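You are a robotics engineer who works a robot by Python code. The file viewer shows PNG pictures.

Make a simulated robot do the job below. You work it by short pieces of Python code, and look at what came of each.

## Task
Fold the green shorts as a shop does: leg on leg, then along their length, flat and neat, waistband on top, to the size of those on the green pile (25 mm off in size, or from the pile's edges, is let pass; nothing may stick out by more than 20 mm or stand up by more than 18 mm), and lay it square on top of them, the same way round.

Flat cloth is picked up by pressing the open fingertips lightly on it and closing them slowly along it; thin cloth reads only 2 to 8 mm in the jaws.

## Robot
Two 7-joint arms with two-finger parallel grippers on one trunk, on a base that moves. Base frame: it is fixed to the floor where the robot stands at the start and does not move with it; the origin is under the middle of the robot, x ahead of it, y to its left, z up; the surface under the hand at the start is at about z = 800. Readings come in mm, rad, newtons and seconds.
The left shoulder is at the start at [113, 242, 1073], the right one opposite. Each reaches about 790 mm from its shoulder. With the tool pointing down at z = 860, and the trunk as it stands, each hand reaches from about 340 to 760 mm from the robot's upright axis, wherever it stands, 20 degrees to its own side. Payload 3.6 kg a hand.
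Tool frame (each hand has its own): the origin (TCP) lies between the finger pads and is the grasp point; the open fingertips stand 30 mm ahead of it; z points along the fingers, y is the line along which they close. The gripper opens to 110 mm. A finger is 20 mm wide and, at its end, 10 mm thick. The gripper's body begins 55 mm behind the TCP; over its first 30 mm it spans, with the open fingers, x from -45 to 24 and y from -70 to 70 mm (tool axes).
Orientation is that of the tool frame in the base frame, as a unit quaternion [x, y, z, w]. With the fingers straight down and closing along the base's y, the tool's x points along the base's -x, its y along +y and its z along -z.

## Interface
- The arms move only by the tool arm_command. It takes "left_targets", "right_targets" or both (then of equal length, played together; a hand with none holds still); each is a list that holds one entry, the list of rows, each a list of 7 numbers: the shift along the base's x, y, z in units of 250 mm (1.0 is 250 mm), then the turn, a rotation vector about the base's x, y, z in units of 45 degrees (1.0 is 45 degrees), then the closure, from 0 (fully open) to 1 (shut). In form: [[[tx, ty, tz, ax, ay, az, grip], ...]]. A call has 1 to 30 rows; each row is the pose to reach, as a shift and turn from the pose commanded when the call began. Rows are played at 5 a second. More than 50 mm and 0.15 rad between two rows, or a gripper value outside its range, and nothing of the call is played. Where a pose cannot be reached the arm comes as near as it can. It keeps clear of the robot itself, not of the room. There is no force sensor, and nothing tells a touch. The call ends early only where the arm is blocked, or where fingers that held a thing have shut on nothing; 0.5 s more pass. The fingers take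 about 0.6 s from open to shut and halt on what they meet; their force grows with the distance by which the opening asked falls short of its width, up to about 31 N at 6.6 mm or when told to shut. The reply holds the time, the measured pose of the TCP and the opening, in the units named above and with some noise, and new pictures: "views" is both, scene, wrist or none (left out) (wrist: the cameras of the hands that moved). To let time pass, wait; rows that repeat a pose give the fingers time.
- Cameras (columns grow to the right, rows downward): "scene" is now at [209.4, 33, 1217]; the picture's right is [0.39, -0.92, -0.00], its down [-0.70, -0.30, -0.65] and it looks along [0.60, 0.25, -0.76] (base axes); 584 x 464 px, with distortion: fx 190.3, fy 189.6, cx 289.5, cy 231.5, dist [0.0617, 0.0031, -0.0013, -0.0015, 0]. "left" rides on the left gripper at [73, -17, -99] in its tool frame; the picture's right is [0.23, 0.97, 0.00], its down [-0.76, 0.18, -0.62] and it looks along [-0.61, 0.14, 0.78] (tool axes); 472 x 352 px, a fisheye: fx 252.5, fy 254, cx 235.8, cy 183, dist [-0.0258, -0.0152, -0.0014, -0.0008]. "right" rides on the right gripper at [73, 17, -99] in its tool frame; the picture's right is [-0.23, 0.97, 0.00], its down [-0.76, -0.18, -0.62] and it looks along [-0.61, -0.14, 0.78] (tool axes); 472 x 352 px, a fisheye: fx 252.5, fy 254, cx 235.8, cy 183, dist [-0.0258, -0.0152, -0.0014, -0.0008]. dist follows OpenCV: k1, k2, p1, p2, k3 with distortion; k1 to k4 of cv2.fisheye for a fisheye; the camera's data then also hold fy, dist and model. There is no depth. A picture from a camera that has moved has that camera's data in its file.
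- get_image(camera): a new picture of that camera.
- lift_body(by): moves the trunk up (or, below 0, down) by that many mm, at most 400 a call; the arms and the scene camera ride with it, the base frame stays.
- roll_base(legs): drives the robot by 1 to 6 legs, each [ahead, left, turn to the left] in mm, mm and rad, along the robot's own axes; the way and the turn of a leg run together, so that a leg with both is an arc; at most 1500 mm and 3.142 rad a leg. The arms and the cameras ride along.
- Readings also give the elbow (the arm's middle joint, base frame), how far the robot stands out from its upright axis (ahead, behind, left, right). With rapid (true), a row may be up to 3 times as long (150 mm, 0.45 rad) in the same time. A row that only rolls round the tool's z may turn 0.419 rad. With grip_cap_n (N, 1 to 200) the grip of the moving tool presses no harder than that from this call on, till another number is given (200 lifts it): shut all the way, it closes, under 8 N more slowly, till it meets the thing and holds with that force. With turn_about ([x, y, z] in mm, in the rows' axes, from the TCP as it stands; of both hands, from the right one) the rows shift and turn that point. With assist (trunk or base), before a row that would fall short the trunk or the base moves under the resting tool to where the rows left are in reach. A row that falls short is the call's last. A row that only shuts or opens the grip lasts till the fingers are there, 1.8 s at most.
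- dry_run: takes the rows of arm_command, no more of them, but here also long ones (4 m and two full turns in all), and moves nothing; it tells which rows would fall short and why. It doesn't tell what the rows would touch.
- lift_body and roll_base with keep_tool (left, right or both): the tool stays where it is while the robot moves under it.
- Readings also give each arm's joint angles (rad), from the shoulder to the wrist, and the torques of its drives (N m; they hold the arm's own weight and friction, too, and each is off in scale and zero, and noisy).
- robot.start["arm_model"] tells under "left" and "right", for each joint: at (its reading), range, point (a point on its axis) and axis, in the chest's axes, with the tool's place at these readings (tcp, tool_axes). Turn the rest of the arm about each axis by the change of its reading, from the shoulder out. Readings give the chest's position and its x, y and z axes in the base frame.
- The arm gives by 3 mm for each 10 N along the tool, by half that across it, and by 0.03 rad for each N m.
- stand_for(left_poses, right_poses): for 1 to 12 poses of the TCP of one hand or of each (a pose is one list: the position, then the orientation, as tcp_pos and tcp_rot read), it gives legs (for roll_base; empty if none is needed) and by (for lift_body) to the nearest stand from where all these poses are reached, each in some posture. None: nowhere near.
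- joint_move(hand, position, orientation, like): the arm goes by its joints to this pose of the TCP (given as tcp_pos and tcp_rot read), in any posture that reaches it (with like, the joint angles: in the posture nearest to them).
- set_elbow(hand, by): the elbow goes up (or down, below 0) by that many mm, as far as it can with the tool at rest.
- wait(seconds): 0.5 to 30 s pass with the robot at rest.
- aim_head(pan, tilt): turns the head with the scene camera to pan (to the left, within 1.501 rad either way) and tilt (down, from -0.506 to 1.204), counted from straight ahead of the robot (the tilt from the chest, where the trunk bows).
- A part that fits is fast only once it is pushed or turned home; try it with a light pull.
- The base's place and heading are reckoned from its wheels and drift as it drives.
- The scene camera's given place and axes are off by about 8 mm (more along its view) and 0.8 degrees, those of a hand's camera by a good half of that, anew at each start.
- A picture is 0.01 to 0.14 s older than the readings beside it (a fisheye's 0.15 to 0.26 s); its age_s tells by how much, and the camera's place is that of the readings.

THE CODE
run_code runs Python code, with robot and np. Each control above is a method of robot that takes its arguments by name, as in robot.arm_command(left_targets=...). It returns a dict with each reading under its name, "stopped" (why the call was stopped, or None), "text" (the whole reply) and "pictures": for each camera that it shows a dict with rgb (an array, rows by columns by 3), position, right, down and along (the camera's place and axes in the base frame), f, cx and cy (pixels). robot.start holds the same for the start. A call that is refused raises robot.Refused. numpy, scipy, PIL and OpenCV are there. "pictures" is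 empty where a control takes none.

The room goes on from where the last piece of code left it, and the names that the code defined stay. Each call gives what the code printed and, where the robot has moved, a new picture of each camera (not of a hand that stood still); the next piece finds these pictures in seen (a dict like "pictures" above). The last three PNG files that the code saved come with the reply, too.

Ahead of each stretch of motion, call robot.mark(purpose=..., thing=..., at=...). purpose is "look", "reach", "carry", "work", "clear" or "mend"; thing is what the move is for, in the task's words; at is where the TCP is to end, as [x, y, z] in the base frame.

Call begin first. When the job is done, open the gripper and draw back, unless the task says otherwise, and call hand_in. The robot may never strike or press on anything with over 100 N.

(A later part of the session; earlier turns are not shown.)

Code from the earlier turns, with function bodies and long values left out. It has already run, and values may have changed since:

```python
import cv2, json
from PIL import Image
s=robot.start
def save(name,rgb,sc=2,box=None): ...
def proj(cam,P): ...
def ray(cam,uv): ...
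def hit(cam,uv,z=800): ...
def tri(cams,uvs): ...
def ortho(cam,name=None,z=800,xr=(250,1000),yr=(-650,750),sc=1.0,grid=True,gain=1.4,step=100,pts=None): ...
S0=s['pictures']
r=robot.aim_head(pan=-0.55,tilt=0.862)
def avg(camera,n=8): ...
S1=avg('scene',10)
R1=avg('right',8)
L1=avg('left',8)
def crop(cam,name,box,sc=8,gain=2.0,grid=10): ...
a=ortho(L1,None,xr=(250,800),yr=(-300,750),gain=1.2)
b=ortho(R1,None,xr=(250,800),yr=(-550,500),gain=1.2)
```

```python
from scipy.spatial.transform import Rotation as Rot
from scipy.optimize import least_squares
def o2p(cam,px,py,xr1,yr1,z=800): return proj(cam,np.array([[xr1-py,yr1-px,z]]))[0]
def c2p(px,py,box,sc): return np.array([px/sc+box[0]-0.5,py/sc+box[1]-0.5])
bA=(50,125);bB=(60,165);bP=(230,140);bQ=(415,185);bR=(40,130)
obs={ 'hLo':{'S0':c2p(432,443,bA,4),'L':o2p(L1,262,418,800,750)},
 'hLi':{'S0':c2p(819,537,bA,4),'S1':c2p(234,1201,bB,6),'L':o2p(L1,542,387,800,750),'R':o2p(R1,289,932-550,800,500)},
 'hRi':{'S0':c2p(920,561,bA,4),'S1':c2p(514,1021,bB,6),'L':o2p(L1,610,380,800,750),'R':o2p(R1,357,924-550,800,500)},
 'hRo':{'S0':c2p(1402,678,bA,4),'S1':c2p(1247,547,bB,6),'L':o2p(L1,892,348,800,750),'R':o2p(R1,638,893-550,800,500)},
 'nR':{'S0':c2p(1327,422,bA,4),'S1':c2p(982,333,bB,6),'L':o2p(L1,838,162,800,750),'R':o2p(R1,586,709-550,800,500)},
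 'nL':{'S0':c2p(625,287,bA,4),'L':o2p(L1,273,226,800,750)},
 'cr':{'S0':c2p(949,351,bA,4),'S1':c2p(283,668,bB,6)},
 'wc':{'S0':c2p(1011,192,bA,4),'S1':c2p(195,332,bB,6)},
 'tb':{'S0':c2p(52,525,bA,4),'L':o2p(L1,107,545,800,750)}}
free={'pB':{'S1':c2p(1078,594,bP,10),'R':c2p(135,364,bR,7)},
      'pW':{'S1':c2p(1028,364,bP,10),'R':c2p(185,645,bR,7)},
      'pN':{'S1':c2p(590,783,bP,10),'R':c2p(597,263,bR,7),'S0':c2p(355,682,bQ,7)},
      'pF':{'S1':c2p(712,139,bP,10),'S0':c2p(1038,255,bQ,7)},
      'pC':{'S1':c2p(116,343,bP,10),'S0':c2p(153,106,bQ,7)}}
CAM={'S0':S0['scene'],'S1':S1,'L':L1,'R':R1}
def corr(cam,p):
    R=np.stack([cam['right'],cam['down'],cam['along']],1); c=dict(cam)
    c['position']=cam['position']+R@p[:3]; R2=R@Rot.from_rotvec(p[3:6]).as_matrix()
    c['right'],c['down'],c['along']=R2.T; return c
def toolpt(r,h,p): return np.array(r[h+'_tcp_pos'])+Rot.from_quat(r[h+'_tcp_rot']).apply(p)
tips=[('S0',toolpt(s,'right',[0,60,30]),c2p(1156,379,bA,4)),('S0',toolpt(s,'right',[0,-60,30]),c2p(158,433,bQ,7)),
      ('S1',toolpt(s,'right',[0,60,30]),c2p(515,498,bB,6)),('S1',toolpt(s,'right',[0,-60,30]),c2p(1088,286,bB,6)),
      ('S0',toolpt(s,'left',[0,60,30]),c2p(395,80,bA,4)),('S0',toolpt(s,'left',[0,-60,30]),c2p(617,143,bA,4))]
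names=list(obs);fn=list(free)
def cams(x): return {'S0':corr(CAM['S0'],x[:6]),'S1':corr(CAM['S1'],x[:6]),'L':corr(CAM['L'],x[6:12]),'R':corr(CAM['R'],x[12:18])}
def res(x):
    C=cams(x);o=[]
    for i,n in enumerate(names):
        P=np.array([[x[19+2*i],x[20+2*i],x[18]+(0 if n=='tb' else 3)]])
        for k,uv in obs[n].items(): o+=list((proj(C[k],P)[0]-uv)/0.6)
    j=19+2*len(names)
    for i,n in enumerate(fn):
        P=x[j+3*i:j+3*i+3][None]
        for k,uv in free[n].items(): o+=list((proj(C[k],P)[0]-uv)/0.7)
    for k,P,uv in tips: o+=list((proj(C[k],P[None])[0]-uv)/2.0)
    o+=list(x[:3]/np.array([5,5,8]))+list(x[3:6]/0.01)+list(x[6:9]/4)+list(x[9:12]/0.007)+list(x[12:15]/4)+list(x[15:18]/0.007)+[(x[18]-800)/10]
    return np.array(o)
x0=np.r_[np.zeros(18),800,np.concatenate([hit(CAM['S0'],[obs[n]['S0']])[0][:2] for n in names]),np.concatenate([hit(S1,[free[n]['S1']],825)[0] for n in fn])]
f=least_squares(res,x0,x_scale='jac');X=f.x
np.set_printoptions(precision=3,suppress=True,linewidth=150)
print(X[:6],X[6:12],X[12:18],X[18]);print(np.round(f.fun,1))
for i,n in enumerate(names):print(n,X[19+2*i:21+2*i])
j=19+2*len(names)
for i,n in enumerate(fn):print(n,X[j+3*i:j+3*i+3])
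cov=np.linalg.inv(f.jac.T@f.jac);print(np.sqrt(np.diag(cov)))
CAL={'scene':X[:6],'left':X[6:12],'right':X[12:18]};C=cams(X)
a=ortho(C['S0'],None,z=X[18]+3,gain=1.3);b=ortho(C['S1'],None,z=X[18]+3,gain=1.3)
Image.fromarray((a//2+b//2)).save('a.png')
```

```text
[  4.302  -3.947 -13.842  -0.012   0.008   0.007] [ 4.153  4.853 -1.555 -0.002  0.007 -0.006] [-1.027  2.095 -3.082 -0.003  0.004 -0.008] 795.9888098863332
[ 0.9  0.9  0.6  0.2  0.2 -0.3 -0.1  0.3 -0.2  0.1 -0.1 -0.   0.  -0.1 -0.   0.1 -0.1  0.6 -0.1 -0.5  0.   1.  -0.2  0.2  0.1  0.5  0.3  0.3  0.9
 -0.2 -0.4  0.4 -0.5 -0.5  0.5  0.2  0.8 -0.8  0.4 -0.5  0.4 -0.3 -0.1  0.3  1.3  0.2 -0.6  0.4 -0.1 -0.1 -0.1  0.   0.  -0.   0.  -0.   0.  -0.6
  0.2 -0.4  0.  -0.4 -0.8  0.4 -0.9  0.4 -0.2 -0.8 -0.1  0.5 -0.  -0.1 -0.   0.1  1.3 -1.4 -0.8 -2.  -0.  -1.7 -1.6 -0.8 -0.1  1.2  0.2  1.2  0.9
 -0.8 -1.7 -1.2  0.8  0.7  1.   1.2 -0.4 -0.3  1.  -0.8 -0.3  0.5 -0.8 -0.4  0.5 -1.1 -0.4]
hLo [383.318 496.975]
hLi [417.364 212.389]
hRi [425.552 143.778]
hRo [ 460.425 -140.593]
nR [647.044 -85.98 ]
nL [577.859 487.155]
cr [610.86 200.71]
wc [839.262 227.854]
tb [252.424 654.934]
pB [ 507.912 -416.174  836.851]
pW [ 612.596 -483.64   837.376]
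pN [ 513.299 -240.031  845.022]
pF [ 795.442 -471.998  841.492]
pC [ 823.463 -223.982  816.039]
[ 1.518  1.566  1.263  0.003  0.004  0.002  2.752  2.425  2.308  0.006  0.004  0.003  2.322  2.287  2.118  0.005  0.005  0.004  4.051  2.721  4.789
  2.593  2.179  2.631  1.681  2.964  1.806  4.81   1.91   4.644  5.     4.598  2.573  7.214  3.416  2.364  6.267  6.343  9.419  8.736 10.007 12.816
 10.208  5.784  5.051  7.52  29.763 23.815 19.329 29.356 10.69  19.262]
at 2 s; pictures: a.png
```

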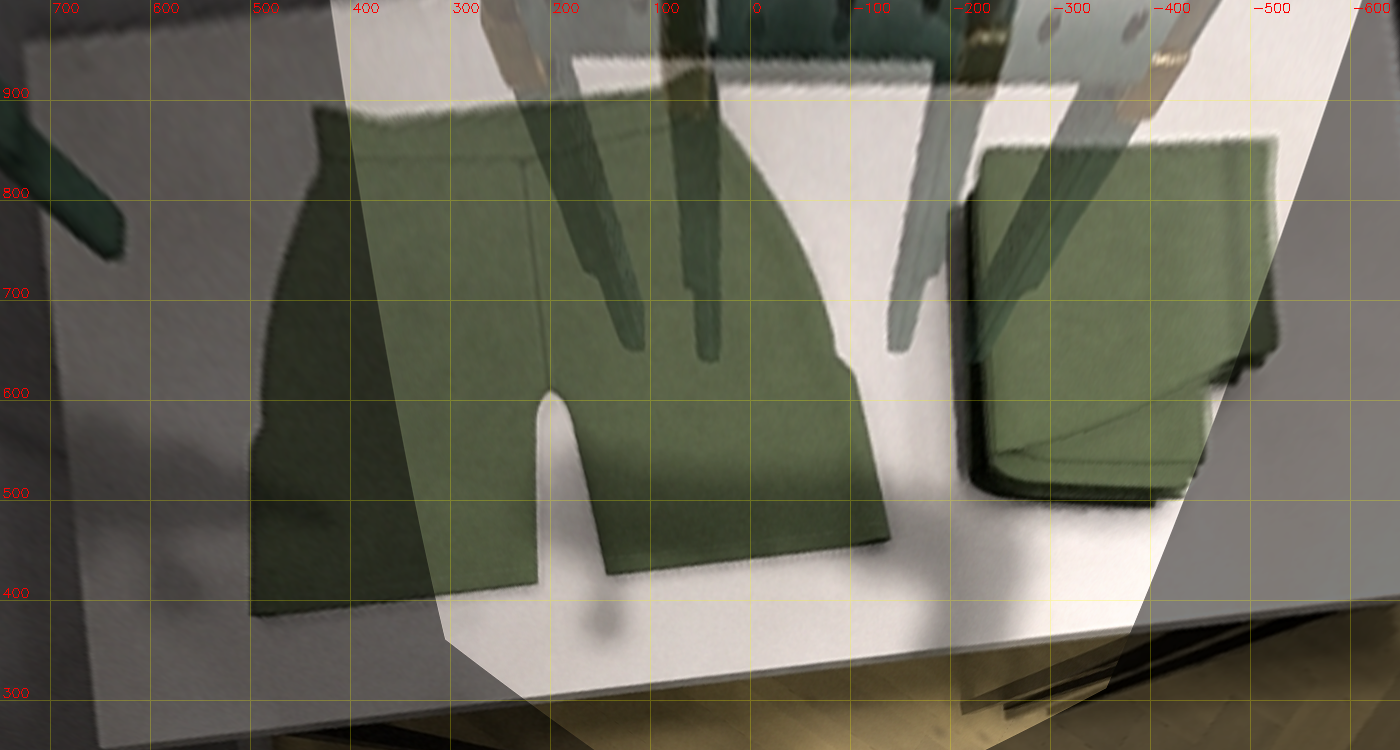

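```python
ortho(C['S1'],'a.png',z=838,xr=(430,860),yr=(-560,-130),sc=2.5,step=50,gain=1.8)
ortho(C['S0'],'b.png',z=799,xr=(340,960),yr=(-180,540),sc=2,step=50,gain=1.6)
ortho(C['S1'],'c.png',z=799,xr=(340,960),yr=(-180,540),sc=2,step=50,gain=1.6)
```

```text
at 2 s; pictures: a.png, b.png, c.png
```

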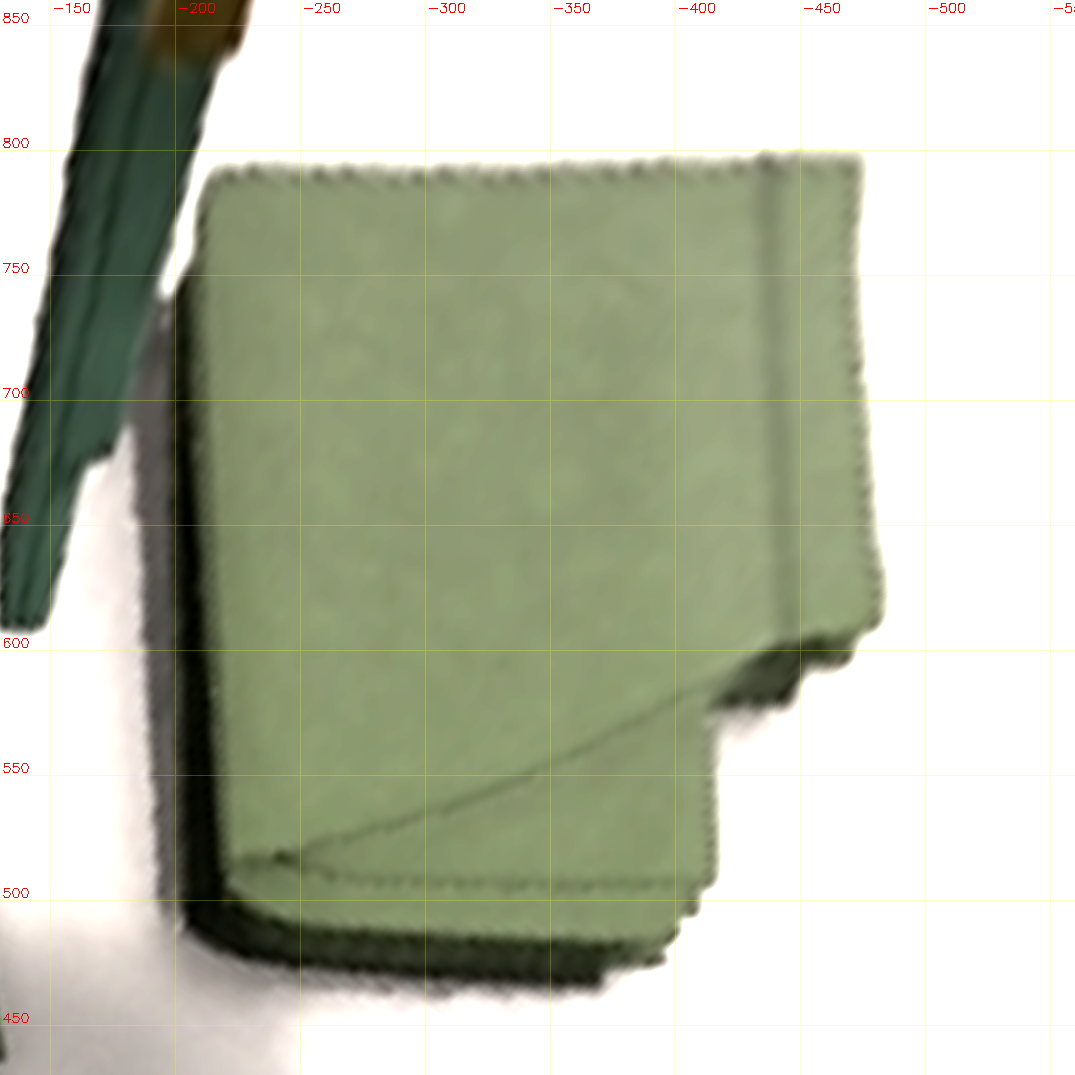

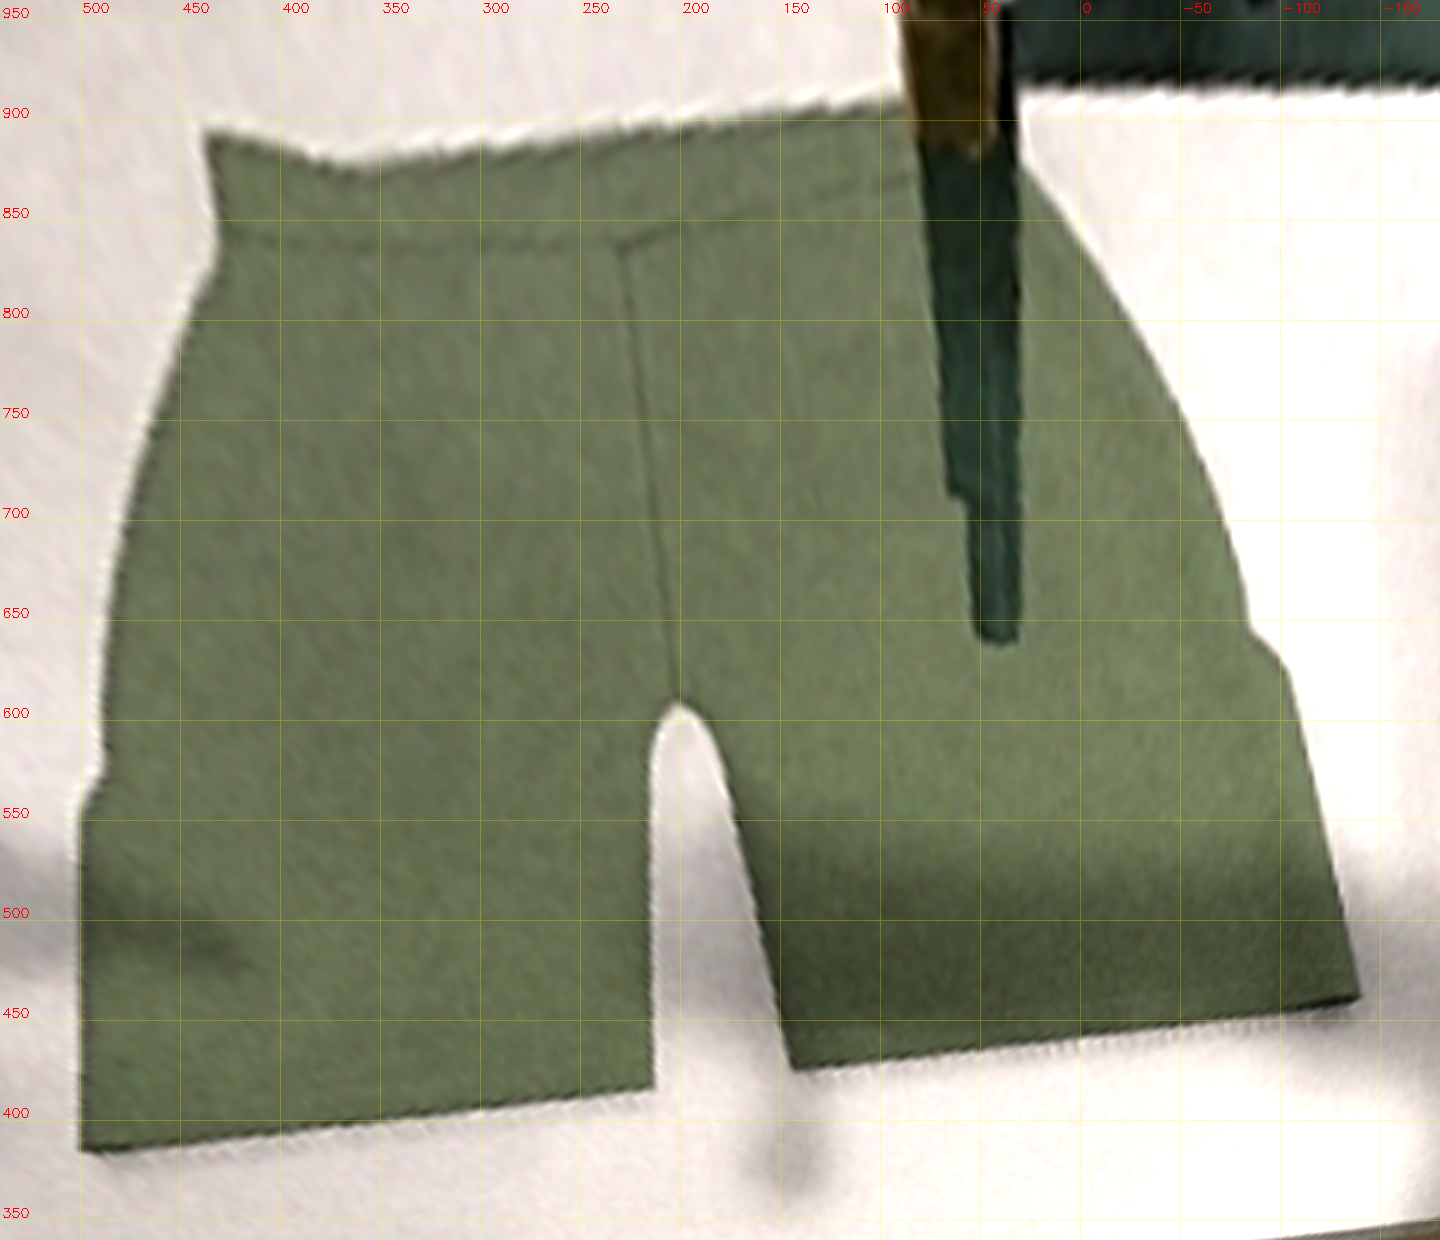

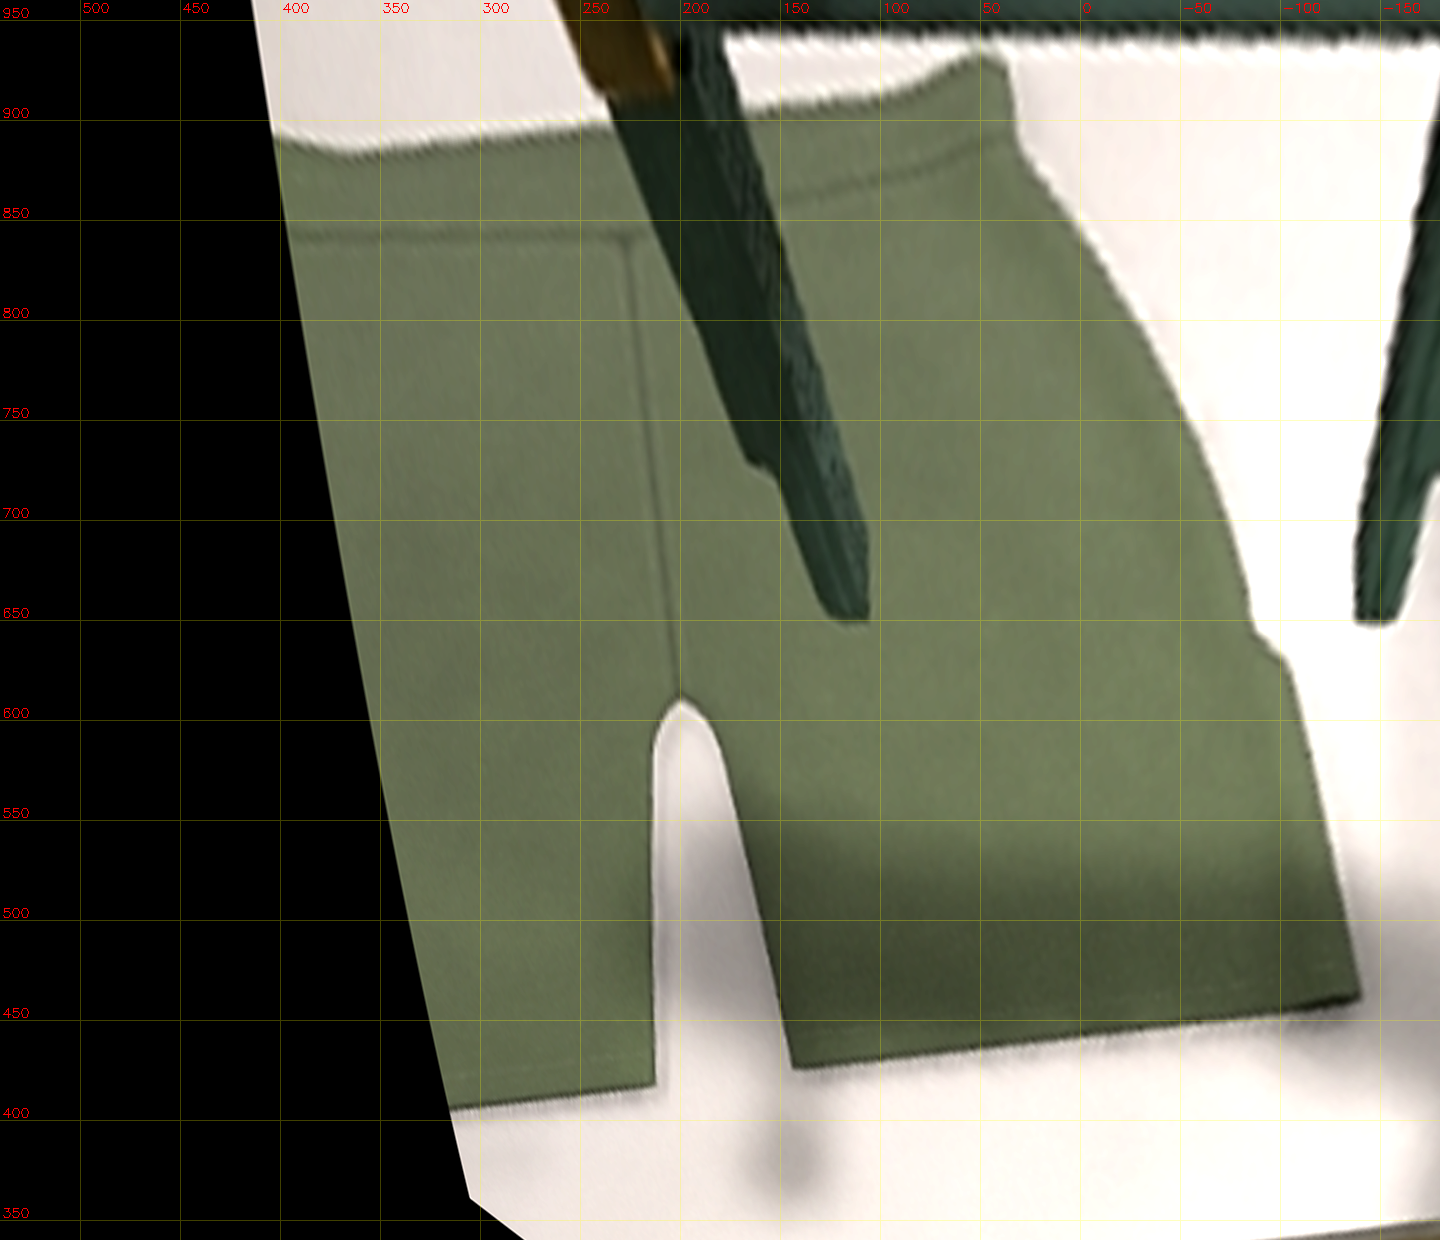

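```python
print('left leg foot',hit(C['S0'],[[205,328]],0),'leg top',hit(C['S0'],[[135,280]],600))
print('side table corner',hit(C['S0'],[[46,263]],750),hit(C['S0'],[[46,263]],800),hit(C['S0'],[[0,250],[0,296]],760),'its foot',hit(C['S0'],[[170,342]],0))
print('right leg feet',hit(C['S1'],[[347,288],[360,278]],0))
print('table corners',hit(C['S1'],[[421,191],[292,127]],796),hit(C['S0'],[[215,136.5],[62.5,256]],796))
print('base front',hit(C['S0'],[[255,386],[300,404],[333,432]],250))
TH=np.radians(6.8);O=np.array([421.5,178.]);U=np.array([np.cos(TH),np.sin(TH)]);V=np.array([-U[1],U[0]])
def W(u,v,z): return np.r_[O+u*U+v*V,z]
R0=Rot.from_quat([0,1,0,0])
def ori(yaw,fwd=0,side=0):
    # fwd>0: fingers point along the yawed +x ; side>0: fingers point along the yawed +y
    return Rot.from_euler('z',yaw,degrees=True)*Rot.from_euler('x',side,degrees=True)*Rot.from_euler('y',-fwd,degrees=True)*R0
print(ori(0,30,0).apply([0,0,1]),ori(0,0,30).apply([0,0,1]))
def pose(tip,R): return list(np.asarray(tip)-R.apply([0,0,30]))+list(R.as_quat())
for ff,nf in[(30,-20),(30,0),(15,0)]:
    for lab,L_,R_ in[('start',[pose(W(470,188,798),ori(6.8,ff))],[pose(W(25,305,798),ori(6.8,nf))]),
      ('apex',[pose(W(470,0,985),ori(6.8,ff))],[pose(W(25,0,1100),ori(6.8,nf))]),
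      ('end',[pose(W(470,-188,810),ori(6.8,ff,35))],[pose(W(25,-305,810),ori(6.8,nf,35))])]:
        r=robot.stand_for(left_poses=L_,right_poses=R_);print(ff,nf,lab,r.get('text') if r else r)
```

```text
left leg foot [[292.801 588.533   0.   ]] leg top [[289.842 630.873 600.   ]]
side table corner [[228.573 732.84  750.   ]] [[226.175 659.298 800.   ]] [[216.425 858.342 760.   ]
 [141.686 707.07  760.   ]] its foot [[170.446 718.892   0.   ]]
right leg feet [[ 441.873 -655.023    0.   ]
 [ 448.873 -781.86     0.   ]]
table corners [[ 416.193 -724.972  796.   ]
 [1109.178 -631.987  796.   ]] [[961.754 727.113 796.   ]
 [251.889 653.893 796.   ]]
base front [[ 182.318  160.114  250.   ]
 [ 201.876  -19.453  250.   ]
 [ 183.302 -147.099  250.   ]]
[ 0.5    0.    -0.866] [ 0.     0.5   -0.866]
30 -20 start legs: [[450.0, 900.0, 0.0], [0.0, 0.0, -1.571]]
by: 0.0
30 -20 apex legs: [[225.0, 75.0, 0.0]]
by: 100.0
30 -20 end legs: [[150.0, -75.0, 0.0], [0.0, 0.0, -0.524]]
by: 0.0
30 0 start legs: [[450.0, 900.0, 0.0], [0.0, 0.0, -1.571]]
by: 0.0
30 0 apex legs: [[225.0, 0.0, 0.0]]
by: 100.0
30 0 end legs: [[150.0, -75.0, 0.0], [0.0, 0.0, -0.524]]
by: 0.0
15 0 start legs: [[450.0, 900.0, 0.0], [0.0, 0.0, -1.571]]
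by: 0.0
15 0 apex legs: [[225.0, 75.0, 0.0], [0.0, 0.0, -0.262]]
by: 100.0
15 0 end legs: [[225.0, -75.0, 0.0], [0.0, 0.0, -1.047]]
by: 100.0
at 2 s; pictures: scene
```

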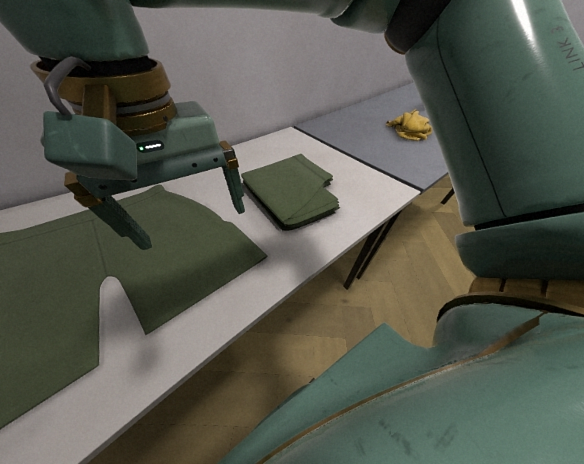

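```python
import time
cur={h:(np.array(s[h+'_tcp_pos']),Rot.from_quat(s[h+'_tcp_rot'])) for h in('left','right')}
def row(h,p,R,g,ref=None):
    p0,R_=(ref or cur)[h]
    return list((np.asarray(p)-p0)/250)+list((R*R_.inv()).as_rotvec()/(np.pi/4))+[float(g)]
def tcp(tip,R): return np.asarray(tip,float)-R.apply([0,0,30])
def emu(base,Ls,Rs,dz=0,now=(-1.4,-1.0,0.)):
    Rb=Rot.from_euler('z',now[2]-base[2],degrees=True)
    T=lambda p:Rb.apply(np.asarray(p)-np.array([base[0],base[1],dz]))+np.array([now[0],now[1],0])
    kw={}
    if Ls: kw['left_targets']=[[row('left',T(tcp(p,R)),Rb*R,0.6) for p,R in Ls]]
    if Rs: kw['right_targets']=[[row('right',T(tcp(p,R)),Rb*R,0.6) for p,R in Rs]]
    return robot.dry_run(**kw)
t=time.time()
r=emu((90,380,-10),[(W(470,188,900),ori(6.8,35)),(W(470,188,798),ori(6.8,35))],[(W(25,305,900),ori(6.8,-10)),(W(25,305,798),ori(6.8,-10))])
print(time.time()-t,r)
```

```text
0.13831353187561035 {'stopped': None, 'text': 'left hand would fall short: row 1, 2 (row 1: joint 1, 2 at its end (1 is at the shoulder); short by 81.0 mm and 0.14 rad; another posture of the arm reaches the last pose; with assist the robot looks for a place from which the rows are in reach)', 'left hand would fall short': 'row 1, 2 (row 1: joint 1, 2 at its end (1 is at the shoulder); short by 81.0 mm and 0.14 rad; another posture of the arm reaches the last pose; with assist the robot looks for a place from which the rows are in reach)', 'pictures': {}}
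at 2 s; pictures: scene
```

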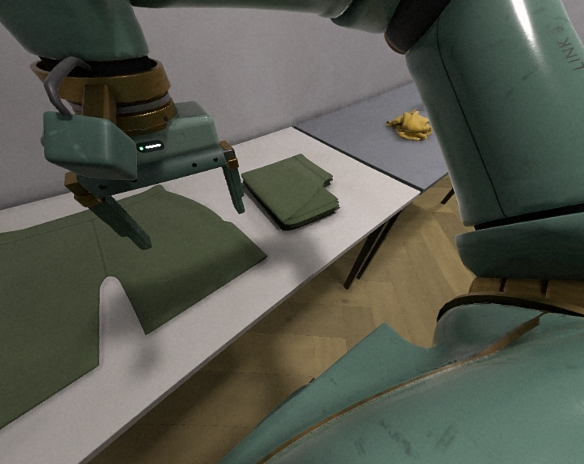

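```python
AM=s['arm_model']
MD={h:dict(at=np.array(AM[h]['at']),lo=np.array(AM[h]['range'])[:,0],hi=np.array(AM[h]['range'])[:,1],pt=np.array(AM[h]['point']),ax=np.array(AM[h]['axis'])/np.linalg.norm(AM[h]['axis'],axis=1,keepdims=True),tcp=np.array(AM[h]['tcp']),T=np.array(AM[h]['tool_axes']).T) for h in AM}
def rod(a,t):
    K=np.array([[0,-a[2],a[1]],[a[2],0,-a[0]],[-a[1],a[0],0]]);return np.eye(3)+np.sin(t)*K+(1-np.cos(t))*K@K
def fk(h,q):
    m=MD[h];R=np.eye(3);t=np.zeros(3);P=[];A=[]
    for i in range(7):
        P.append(R@m['pt'][i]+t);A.append(R@m['ax'][i])
        Ri=rod(m['ax'][i],q[i]-m['at'][i]);t=t+R@(m['pt'][i]-Ri@m['pt'][i]);R=R@Ri
    return R@m['tcp']+t,R@m['T'],np.array(P),np.array(A)
CP=np.array([96.,1.1,1078.4]);CR=np.array(s['chest axes']).T
def chest(base,dz=0):
    Rb=Rot.from_euler('z',base[2],degrees=True).as_matrix()
    return Rb@CP+np.array([base[0],base[1],dz]),Rb@CR
def ik(h,p,R,q0,ch,it=60,mar=0.06,null=0.0):
    c,Rc=ch;pt=Rc.T@(p-c);Rt=Rc.T@R.as_matrix();m=MD[h];q=np.array(q0,float);mid=(m['lo']+m['hi'])/2;rg=(m['hi']-m['lo'])/2
    for k in range(it):
        x,Rx,P,A=fk(h,q);e=np.r_[(pt-x)/300,Rot.from_matrix(Rt@Rx.T).as_rotvec()]
        if np.abs(e).max()<1e-3 and (null==0 or k>it//2):break
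        J=np.vstack([np.cross(A,x-P).T/300,A.T])
        for _ in range(3):
            Ji=J.T@np.linalg.inv(J@J.T+2e-3*np.eye(6));dq=Ji@e
            if null and k<it//2: dq+=(np.eye(7)-Ji@J)@(-null*((q-mid)/rg)**3)
            b=((q>=m['hi']-mar)&(dq>0))|((q<=m['lo']+mar)&(dq<0))
            if not (b&(np.abs(J).sum(0)>0)).any():break
            J[:,b]=0
        dq*=min(1,0.4/np.abs(dq).max());q=np.clip(q+dq,m['lo']+mar,m['hi']-mar)
    x,Rx,P,A=fk(h,q)
    return q,np.linalg.norm(pt-x),np.linalg.norm(Rot.from_matrix(Rt@Rx.T).as_rotvec()),P@Rc.T+c
for h in MD:
    print(h,fk(h,np.zeros(7))[:3])
rng=np.random.default_rng(0)
def sols(h,p,R,ch,n=25):
    out=[]
    for i in range(n):
        q,ep,er,P=ik(h,p,R,rng.uniform(MD[h]['lo'],MD[h]['hi']),ch,80,null=0.3)
        if ep<2 and er<0.01 and not any(np.abs(q-o[0]).max()<0.4 for o in out): out.append((q,P))
    return out
ch=chest((90,380,-10))
for h,p,R in[('left',W(470,188,798),ori(6.8,35)),('right',W(25,305,798),ori(6.8,-10))]:
    for q,P in sols(h,tcp(p,R),R,ch):print(h,q,P[3].round(),P[5].round())
```

```text
left (array([  19.94 ,  241.736, -789.712]), array([[-1.   ,  0.   ,  0.001],
       [ 0.   ,  1.   ,  0.   ],
       [-0.001,  0.   , -1.   ]]), array([[  19.3  ,  173.5  ,    0.2  ],
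       [  19.299,  241.6  ,    0.2  ],
       [  19.383,  241.585,  -93.374],
       [  48.676,  241.61 , -311.762],
       [  19.626,  241.616, -403.98 ],
       [  19.758,  241.663, -599.767],
       [  19.815,  241.684, -654.688]]))
right (array([  19.759, -241.8  , -789.938]), array([[-1.   ,  0.   ,  0.001],
       [ 0.   ,  1.   ,  0.   ],
       [-0.   ,  0.   , -1.   ]]), array([[  19.3  , -173.8  ,    0.1  ],
       [  19.305, -241.8  ,    0.088],
       [  19.351, -241.861,  -93.556],
       [  48.615, -241.867, -311.957],
       [  19.546, -241.848, -404.118],
       [  19.72 , -241.84 , -600.022],
       [  19.739, -241.831, -655.015]]))
left [ 1.418  0.284 -1.103  1.112  1.022 -1.609  1.508] [537. 611. 961.] [741. 405. 978.]
left [ 1.903  0.277 -2.067  1.112 -2.244  1.123 -2.066] [ 558.  605. 1081.] [741. 405. 978.]
left [ 1.204  0.094 -0.573  1.112  2.724  1.741 -2.942] [510. 566. 909.] [741. 405. 978.]
left [ 1.242  0.146 -0.687  1.112  0.745 -1.726  1.333] [517. 579. 918.] [741. 405. 978.]
left [ 1.12  -0.33   0.178  1.112  2.12   1.61   2.935] [468. 462. 900.] [741. 405. 978.]
left [ 2.083  0.123 -2.505  1.112 -1.809  0.827 -1.911] [ 552.  566. 1127.] [741. 405. 978.]
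code9:28: RuntimeWarning: divide by zero encountered in scalar divide
  dq*=min(1,0.4/np.abs(dq).max());q=np.clip(q+dq,m['lo']+mar,m['hi']-mar)
right [ 1.82  -0.341 -1.747  1.559 -1.912  1.672 -2.068] [ 464.  203. 1064.] [ 448.  488. 1015.]
right [ 1.766 -0.335 -1.709  1.558  2.219 -1.745  2.124] [ 464.  201. 1050.] [ 448.  488. 1015.]
at 2 s; pictures: none, as the robot has not moved
```

```python
ZT=798
def fold1(t,ff=35,nf=-10,rf=151,rn=268,uf=465,un=28,tilt=30):
    ph=np.pi*t; k=1-0.13*np.sin(2*ph)**2-0.05*np.sin(ph)**2
    out=[]
    for u,r_,f_ in((uf,rf,ff),(un,rn,nf)):
        side=tilt*np.clip(t/0.8,0,1)
        out.append((W(u,r_*k*np.cos(ph),ZT+r_*k*np.sin(ph)+8*t),ori(6.8,f_,side)))
    return out
def dry_ok(base,h,poses,dz=0):
    r=emu(base,poses if h=='left' else None,poses if h=='right' else None,dz)
    return r['text']
ts=np.linspace(0,1,11)
QL=np.array([1.9,0.28,-2.0,1.1,-2.2,1.1,-2.0]);QR=np.array(s['right_joint angles'])
def scan(base,dz=0,**kw):
    ch=chest(base,dz);o=''
    for i,(h,q0) in enumerate((('left',QL),('right',QR))):
        for t in ts:
            p,R=fold1(t,**kw)[i];q,ep,er,P=ik(h,tcp(p,R),R,q0,ch,50)
            o+='.' if (ep>2 or er>0.02) else ('#' if q[3]>0.5 else '+')
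        o+='  '
    return o
for b in[(70,400,-10),(70,400,-20),(70,350,-10),(70,350,0),(100,300,0),(100,300,-10),(100,300,-20),(110,200,0),(110,200,-15),(110,200,-30),(130,100,-15),(130,100,-30),(140,0,-15),(140,0,-30),(140,0,-45),(150,-100,-15),(150,-100,-30)]:
    print(b,scan(b),'|',scan(b,ff=45,nf=0))
```

```text
(70, 400, -10) ##.........  #####......   | ###........  ######.....  
(70, 400, -20) ####.......  .####......   | ####+......  ######.....  
(70, 350, -10) ###........  ######.....   | ####.......  #######....  
(70, 350, 0) ...........  ######.....   | ##.........  #######....  
(100, 300, 0) ###........  #######....   | ####.......  ########...  
(100, 300, -10) #####......  .######....   | #####+.....  .#######...  
(100, 300, -20) ######.....  ..#####....   | #######....  ..######...  
(110, 200, 0) #####......  ..#######..   | ######.....  ..#######..  
(110, 200, -15) #######+...  ...######..   | ########+..  ...#######.  
(110, 200, -30) ##########+  .....###...   | .##########  ....#####..  
(130, 100, -15) ###########  .....######   | ###########  ....#######  
(130, 100, -30) ###########  ......####.   | ###########  .....######  
(140, 0, -15) ###########  ......#####   | ###########  ......#####  
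(140, 0, -30) ###########  .......####   | #####.#####  .......####  
(140, 0, -45) ########..#  .........#.   | #######....  ........###  
(150, -100, -15) ###########  .......####   | ###########  .......####  
(150, -100, -30) .##########  .........##   | #######....  ........###
at 2 s; pictures: none, as the robot has not moved
```

```python
for flip in (0,180):
  for z in (798,950,1050):
    for y in (-100,0,80,150):
        best=None;why=''
        for x in range(400,200,-20):
            seq=[(np.array([415,-29,1030.]),ori(-a)) for a in ((60,120,180) if flip else (0,))]
            seq+=[(np.array([415,y,z]),ori(17-flip)),(np.array([x,y,z]),ori(17-flip))]
            r=emu((-1.4,-1,0),None,seq)
            if 'short' in r['text']: why=r['text'][:130];break
            best=x
        print(flip,z,y,best,why)
print(hit(C['S0'],[[70,327],[50,337],[85,318]],0))
```

```text
0 798 -100 320 right hand would fall short: row 3 (row 3: the arm would meet the robot's body; short by 11.0 mm and 0.0 rad; the last pose is in 
0 798 0 340 right hand would fall short: row 3 (row 3: the arm would meet the robot's body; short by 15.0 mm and 0.0 rad; the last pose is in 
0 798 80 340 right hand would fall short: row 3 (row 3: the arm would meet the robot's body; short by 6.0 mm and 0.0 rad; the last pose is in r
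0 798 150 300 right hand would fall short: row 3 (row 3: the arm would meet the robot's body; short by 7.0 mm and 0.0 rad; the last pose is in r
0 950 -100 300 right hand would fall short: row 3 (row 3: joint 4 at its end (1 is at the shoulder); short by 5.0 mm and 0.0 rad; the last pose i
0 950 0 320 right hand would fall short: row 3 (row 3: the arm would meet the robot's body; short by 4.0 mm and 0.0 rad; the last pose is in r
0 950 80 300 right hand would fall short: row 3 (row 3: the arm would meet the robot's body; short by 11.0 mm and 0.0 rad; the last pose is in 
0 950 150 240 right hand would fall short: row 3 (row 3: the arm would meet the robot's body; short by 12.0 mm and 0.0 rad; the last pose is in 
0 1050 -100 260 right hand would fall short: row 3 (row 3: the arm would meet the robot's body; short by 8.0 mm and 0.0 rad; the last pose is in r
0 1050 0 280 right hand would fall short: row 3 (row 3: the arm would meet the robot's body; short by 19.0 mm and 0.0 rad; the last pose is in 
0 1050 80 260 right hand would fall short: row 3 (row 3: the arm would meet the robot's body; short by 7.0 mm and 0.0 rad; the last pose is in r
0 1050 150 220 
180 798 -100 300 right hand would fall short: row 5 (row 5: joint 4 at its end (1 is at the shoulder); short by 22.0 mm and 0.0 rad; the last pose 
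180 798 0 280 right hand would fall short: row 5 (row 5: the arm would meet the robot's body; short by 18.0 mm and 0.0 rad; the last pose is in 
180 798 80 280 right hand would fall short: row 5 (row 5: the arm would meet the robot's body; short by 4.0 mm and 0.0 rad; the last pose is in r
180 798 150 240 right hand would fall short: row 5 (row 5: the arm would meet the robot's body; short by 11.0 mm and 0.0 rad; the last pose is in 
180 950 -100 300 right hand would fall short: row 5 (row 5: joint 4 at its end (1 is at the shoulder); short by 4.0 mm and 0.0 rad; the last pose i
180 950 0 280 right hand would fall short: row 5 (row 5: the arm would meet the robot's body; short by 16.0 mm and 0.0 rad; the last pose is in 
180 950 80 260 right hand would fall short: row 5 (row 5: the arm would meet the robot's body; short by 21.0 mm and 0.0 rad; the last pose is in 
180 950 150 240 right hand would fall short: row 5 (row 5: the arm would meet the robot's body; short by 5.0 mm and 0.0 rad; the last pose is in r
180 1050 -100 260 right hand would fall short: row 5 (row 5: the arm would meet the robot's body; short by 8.0 mm and 0.0 rad; the last pose is in r
180 1050 0 280 right hand would fall short: row 5 (row 5: the arm would meet the robot's body; short by 12.0 mm and 0.0 rad; the last pose is in 
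180 1050 80 260 right hand would fall short: row 5 (row 5: the arm would meet the robot's body; short by 7.0 mm and 0.0 rad; the last pose is in r
180 1050 150 220 
[[  47.512 1276.78     0.   ]
 [ -15.975 1315.991    0.   ]
 [ 104.355 1253.177    0.   ]]
at 2 s; pictures: scene
```

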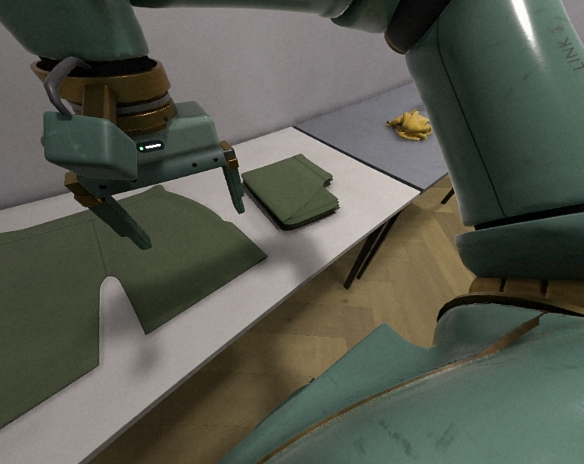

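```python
FL=Rot.from_euler('z',180,degrees=True)
def fold1(t,ff=40,nf=-10,rf=151,rn=268,uf=462,un=30,tilt=30):
    ph=np.pi*t; k=1-0.10*np.sin(2*ph)**2-0.05*np.sin(ph)**2
    side=tilt*np.clip((t-0.3)/0.6,0,1)
    return [(W(uf,rf*k*np.cos(ph),ZT+rf*k*np.sin(ph)+8*t),ori(6.8,ff,side)),(W(un,rn*k*np.cos(ph),ZT+rn*k*np.sin(ph)+8*t),ori(6.8,nf,side)*FL)]
from scipy.optimize import minimize
def segd(a,b,c,d):
    t=np.linspace(0,1,12)[:,None];A=a+t*(b-a);B=c+t*(d-c);return np.sqrt(((A[:,None]-B[None])**2).sum(-1)).min()
QL=np.array([1.9,0.28,-2.0,1.1,0.9,-1.1,1.07]);QR=np.array([1.9,0.,-1.7,1.6,-1.7,1.7,0.9])
def scan(base,dz=0,**kw):
    ch=chest(base,dz);o=['',''];cl=[]
    for t in ts:
        PP=[]
        for i,(h,q0) in enumerate((('left',QL),('right',QR))):
            p,R=fold1(t,**kw)[i];q,ep,er,P=ik(h,tcp(p,R),R,q0,ch,80,mar=0.03)
            ok=not(ep>2 or er>0.02)
            if i==1:
                w=Rot.from_euler('z',-base[2],degrees=True).apply(p-np.r_[base[:2],0])
                if np.hypot(w[0],w[1])<290: ok=False
            o[i]+='.' if not ok else ('#' if q[3]>0.55 else '+');PP.append((P,p))
        (Pl,pl),(Pr,pr)=PP
        cl.append(int(min(segd(a,b,c,d) for a,b in((Pl[1],Pl[3]),(Pl[3],Pl[5]),(Pl[5],pl)) for c,d in((Pr[3],Pr[5]),(Pr[5],pr)))))
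    return o[0]+'  '+o[1]+' '+str(cl)
np.seterr(all='ignore')
for b in[(80,350,-10),(100,320,-5),(100,320,-10),(100,280,-10),(110,250,-5),(110,250,-15),(120,200,-5),(120,200,-15),(120,150,-10),(120,150,-20),(130,100,-10),(130,100,-20),(130,50,-10),(130,50,-20)]:
    print(b,scan(b,ff=40,nf=0))
```

```text
(80, 350, -10) ####+......  ########### [135, 150, 183, 208, 184, 219, 274, 320, 363, 398, 417]
(100, 320, -5) #####......  ########### [127, 142, 177, 208, 199, 194, 277, 336, 384, 414, 429]
(100, 320, -10) #####+.....  .########## [133, 140, 178, 216, 228, 183, 249, 305, 349, 391, 412]
(100, 280, -10) ######.....  ..######### [153, 139, 156, 197, 232, 226, 219, 274, 321, 365, 391]
(110, 250, -5) ######.....  ..######### [144, 131, 146, 186, 221, 221, 205, 269, 331, 379, 406]
(110, 250, -15) #######+...  ...######## [185, 152, 145, 173, 220, 256, 256, 232, 267, 313, 337]
(120, 200, -5) #######....  ...######## [172, 141, 131, 160, 203, 238, 237, 221, 263, 338, 374]
(120, 200, -15) ########+..  ....####### [193, 146, 131, 143, 188, 242, 267, 270, 261, 284, 305]
(120, 150, -10) #########..  ....####### [191, 147, 127, 135, 167, 219, 258, 264, 261, 272, 301]
(120, 150, -20) ###########  .....###### [200, 133, 107, 113, 139, 196, 258, 281, 286, 290, 298]
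(130, 100, -10) ##########+  .....###### [212, 143, 115, 115, 135, 188, 246, 271, 278, 280, 283]
(130, 100, -20) ###########  .....###### [213, 128, 84, 86, 108, 158, 222, 280, 290, 297, 306]
(130, 50, -10) ###########  .....###### [217, 144, 106, 100, 112, 158, 215, 267, 280, 288, 299]
(130, 50, -20) ###########  ......##### [220, 121, 72, 71, 83, 126, 186, 246, 289, 298, 307]
at 2 s; pictures: none, as the robot has not moved
```

```python
crop(S0['scene'],'a.png',(100,250,400,464),4,gain=2.2)
crop(S1,'b.png',(190,280,490,464),4,gain=2.2)
for z in(0,250,500,750,900,1050):
    print(z,hit(C['S0'],[[148,343],[230,385],[255,386],[300,404],[333,432],[352,460]],z)[:,:2].round().tolist(),hit(C['S1'],[[385,323],[311,380],[222,460]],z)[:,:2].round().tolist())
```

```text
0 [[127.0, 824.0], [135.0, 310.0], [176.0, 194.0], [201.0, -31.0], [178.0, -191.0], [137.0, -277.0]] [[169.0, -695.0], [187.0, -169.0], [188.0, 276.0]]
250 [[143.0, 662.0], [150.0, 252.0], [182.0, 160.0], [202.0, -19.0], [183.0, -147.0], [151.0, -215.0]] [[174.0, -562.0], [189.0, -143.0], [190.0, 211.0]]
500 [[159.0, 500.0], [164.0, 195.0], [188.0, 126.0], [203.0, -8.0], [189.0, -103.0], [165.0, -154.0]] [[180.0, -430.0], [191.0, -118.0], [191.0, 146.0]]
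750 [[175.0, 338.0], [178.0, 137.0], [194.0, 92.0], [204.0, 4.0], [195.0, -58.0], [179.0, -92.0]] [[186.0, -298.0], [193.0, -93.0], [193.0, 81.0]]
900 [[185.0, 241.0], [187.0, 103.0], [198.0, 72.0], [204.0, 11.0], [198.0, -32.0], [187.0, -55.0]] [[189.0, -219.0], [194.0, -78.0], [194.0, 42.0]]
1050 [[194.0, 143.0], [195.0, 68.0], [201.0, 51.0], [205.0, 18.0], [201.0, -5.0], [196.0, -18.0]] [[192.0, -140.0], [195.0, -63.0], [195.0, 3.0]]
at 2 s; pictures: a.png, b.png
```

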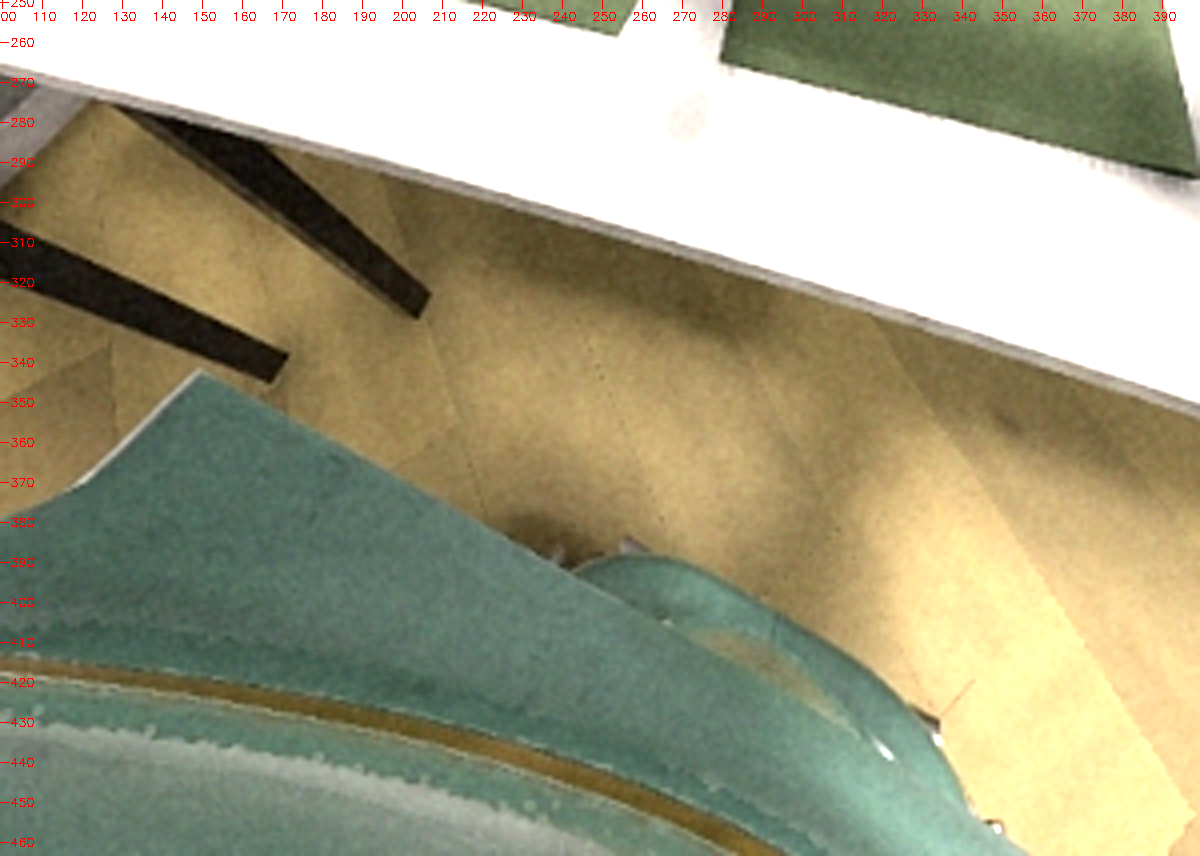

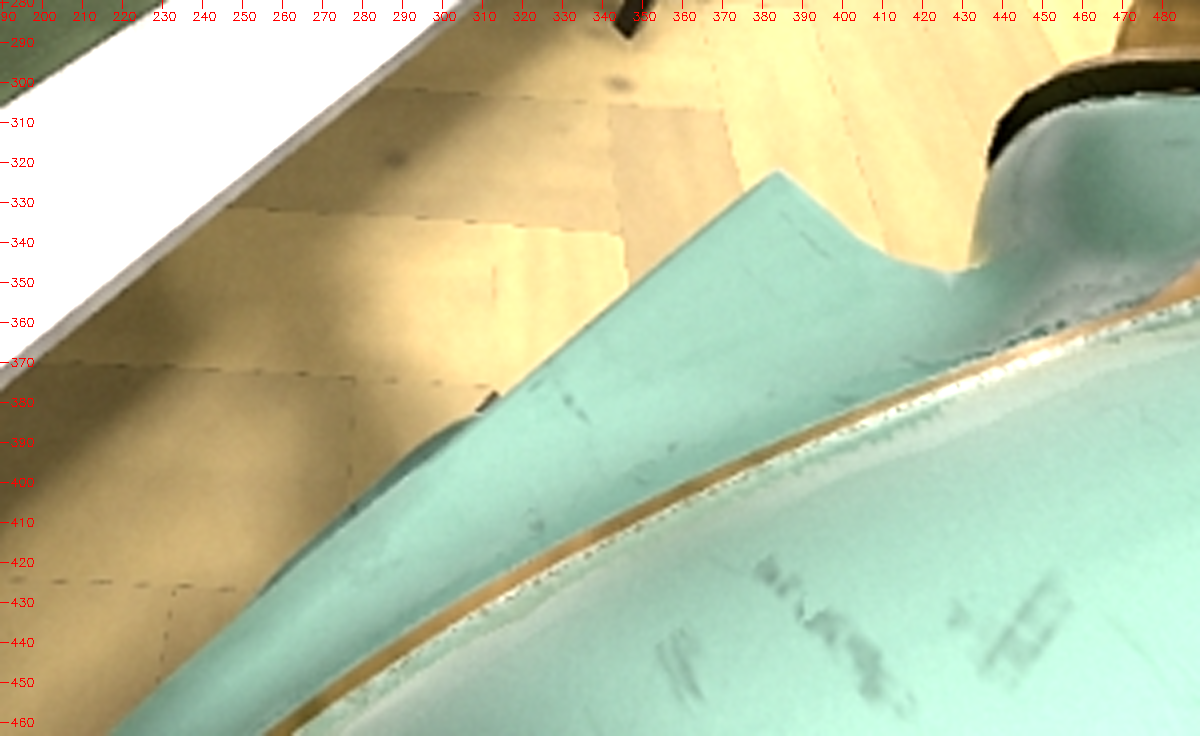

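```python
for x in (700,720,750,780,820,860,900,950):
    r=emu((-1.4,-1,0),None,[(np.array([600,-242,900.]),ori(0)),(np.array([x,-242,800.]),ori(0))])
    r2=robot.stand_for(right_poses=[pose([x,-242,800.],ori(0))])
    print(x,r['text'][:330],'|',r2['text'].replace('\n',' '))
print(hit(C['S0'],[[204,329],[207,323],[199,326]],0).round(),hit(C['S0'],[[238,388],[348,458],[254,386],[333,430]],80).round())
```

```text
700 right hand would fall short: row 2 (row 2: joint 7 at its end (1 is at the shoulder); short by 87.0 mm and 0.0 rad; another posture of the arm reaches the last pose; with assist the robot looks for a place from which the rows are in reach) | legs: [[150.0, -75.0, 0.0]] by: 0.0
720 right hand would fall short: row 2 (row 2: joint 7 at its end (1 is at the shoulder); short by 109.0 mm and 0.0 rad; the last pose is in reach with the trunk moved by -150.0 mm; with assist the robot looks for a place from which the rows are in reach) | legs: [[150.0, -75.0, 0.0]] by: 0.0
750 right hand would fall short: row 2 (row 2: joint 7 at its end (1 is at the shoulder); short by 140.0 mm and 0.0 rad; the last pose is in reach with the trunk moved by -100.0 mm; with assist the robot looks for a place from which the rows are in reach) | legs: [[150.0, -75.0, 0.0], [0.0, 0.0, 0.262]] by: 0.0
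780 right hand would fall short: row 2 (row 2: joint 7 at its end (1 is at the shoulder); short by 169.0 mm and 0.0 rad; no clear posture reaches the last pose from here; it does with the base 100.0 mm ahead and 0.0 to the left and the trunk moved by -150.0; with assist the robot looks for a place from which the rows are in reach) | legs: [[150.0, -75.0, 0.0], [0.0, 0.0, 0.262]] by: 0.0
820 right hand would fall short: row 2 (row 2: joint 7 at its end (1 is at the shoulder); short by 209.0 mm and 0.0 rad; no clear posture reaches the last pose from here; it does with the base 100.0 mm ahead and 0.0 to the left and the trunk moved by -150.0; with assist the robot looks for a place from which the rows are in reach) | legs: [[150.0, 0.0, 0.0], [0.0, 0.0, 0.524]] by: 0.0
860 right hand would fall short: row 2 (row 2: joint 7 at its end (1 is at the shoulder); short by 247.0 mm and 0.0 rad; no clear posture reaches the last pose from here; it does with the base 200.0 mm ahead and 0.0 to the left; with assist the robot looks for a place from which the rows are in reach) | legs: [[225.0, 0.0, 0.0], [0.0, 0.0, 0.524]] by: 100.0
900 right hand would fall short: row 2 (row 2: joint 7 at its end (1 is at the shoulder); short by 286.0 mm and 0.0 rad; no clear posture reaches the last pose from here; it does with the base 200.0 mm ahead and 0.0 to the left and the trunk moved by -150.0; with assist the robot looks for a place from which the rows are in reach) | legs: [[225.0, -75.0, 0.0], [0.0, 0.0, 1.047]] by: 100.0
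950 right hand would fall short: row 2 (row 2: joint 7 at its end (1 is at the shoulder); short by 334.0 mm and 0.0 rad; no clear posture reaches the last pose from here; it does with the base 300.0 mm ahead and 0.0 to the left; with assist the robot looks for a place from which the rows are in reach) | legs: [[225.0, -150.0, 0.0], [0.0, 0.0, 1.047]] by: 100.0
[[287. 590.   0.]
 [318. 595.   0.]
 [289. 627.   0.]] [[ 144.  252.   80.]
 [ 140. -243.   80.]
 [ 177.  187.   80.]
 [ 185. -176.   80.]]
at 2 s; pictures: scene
```

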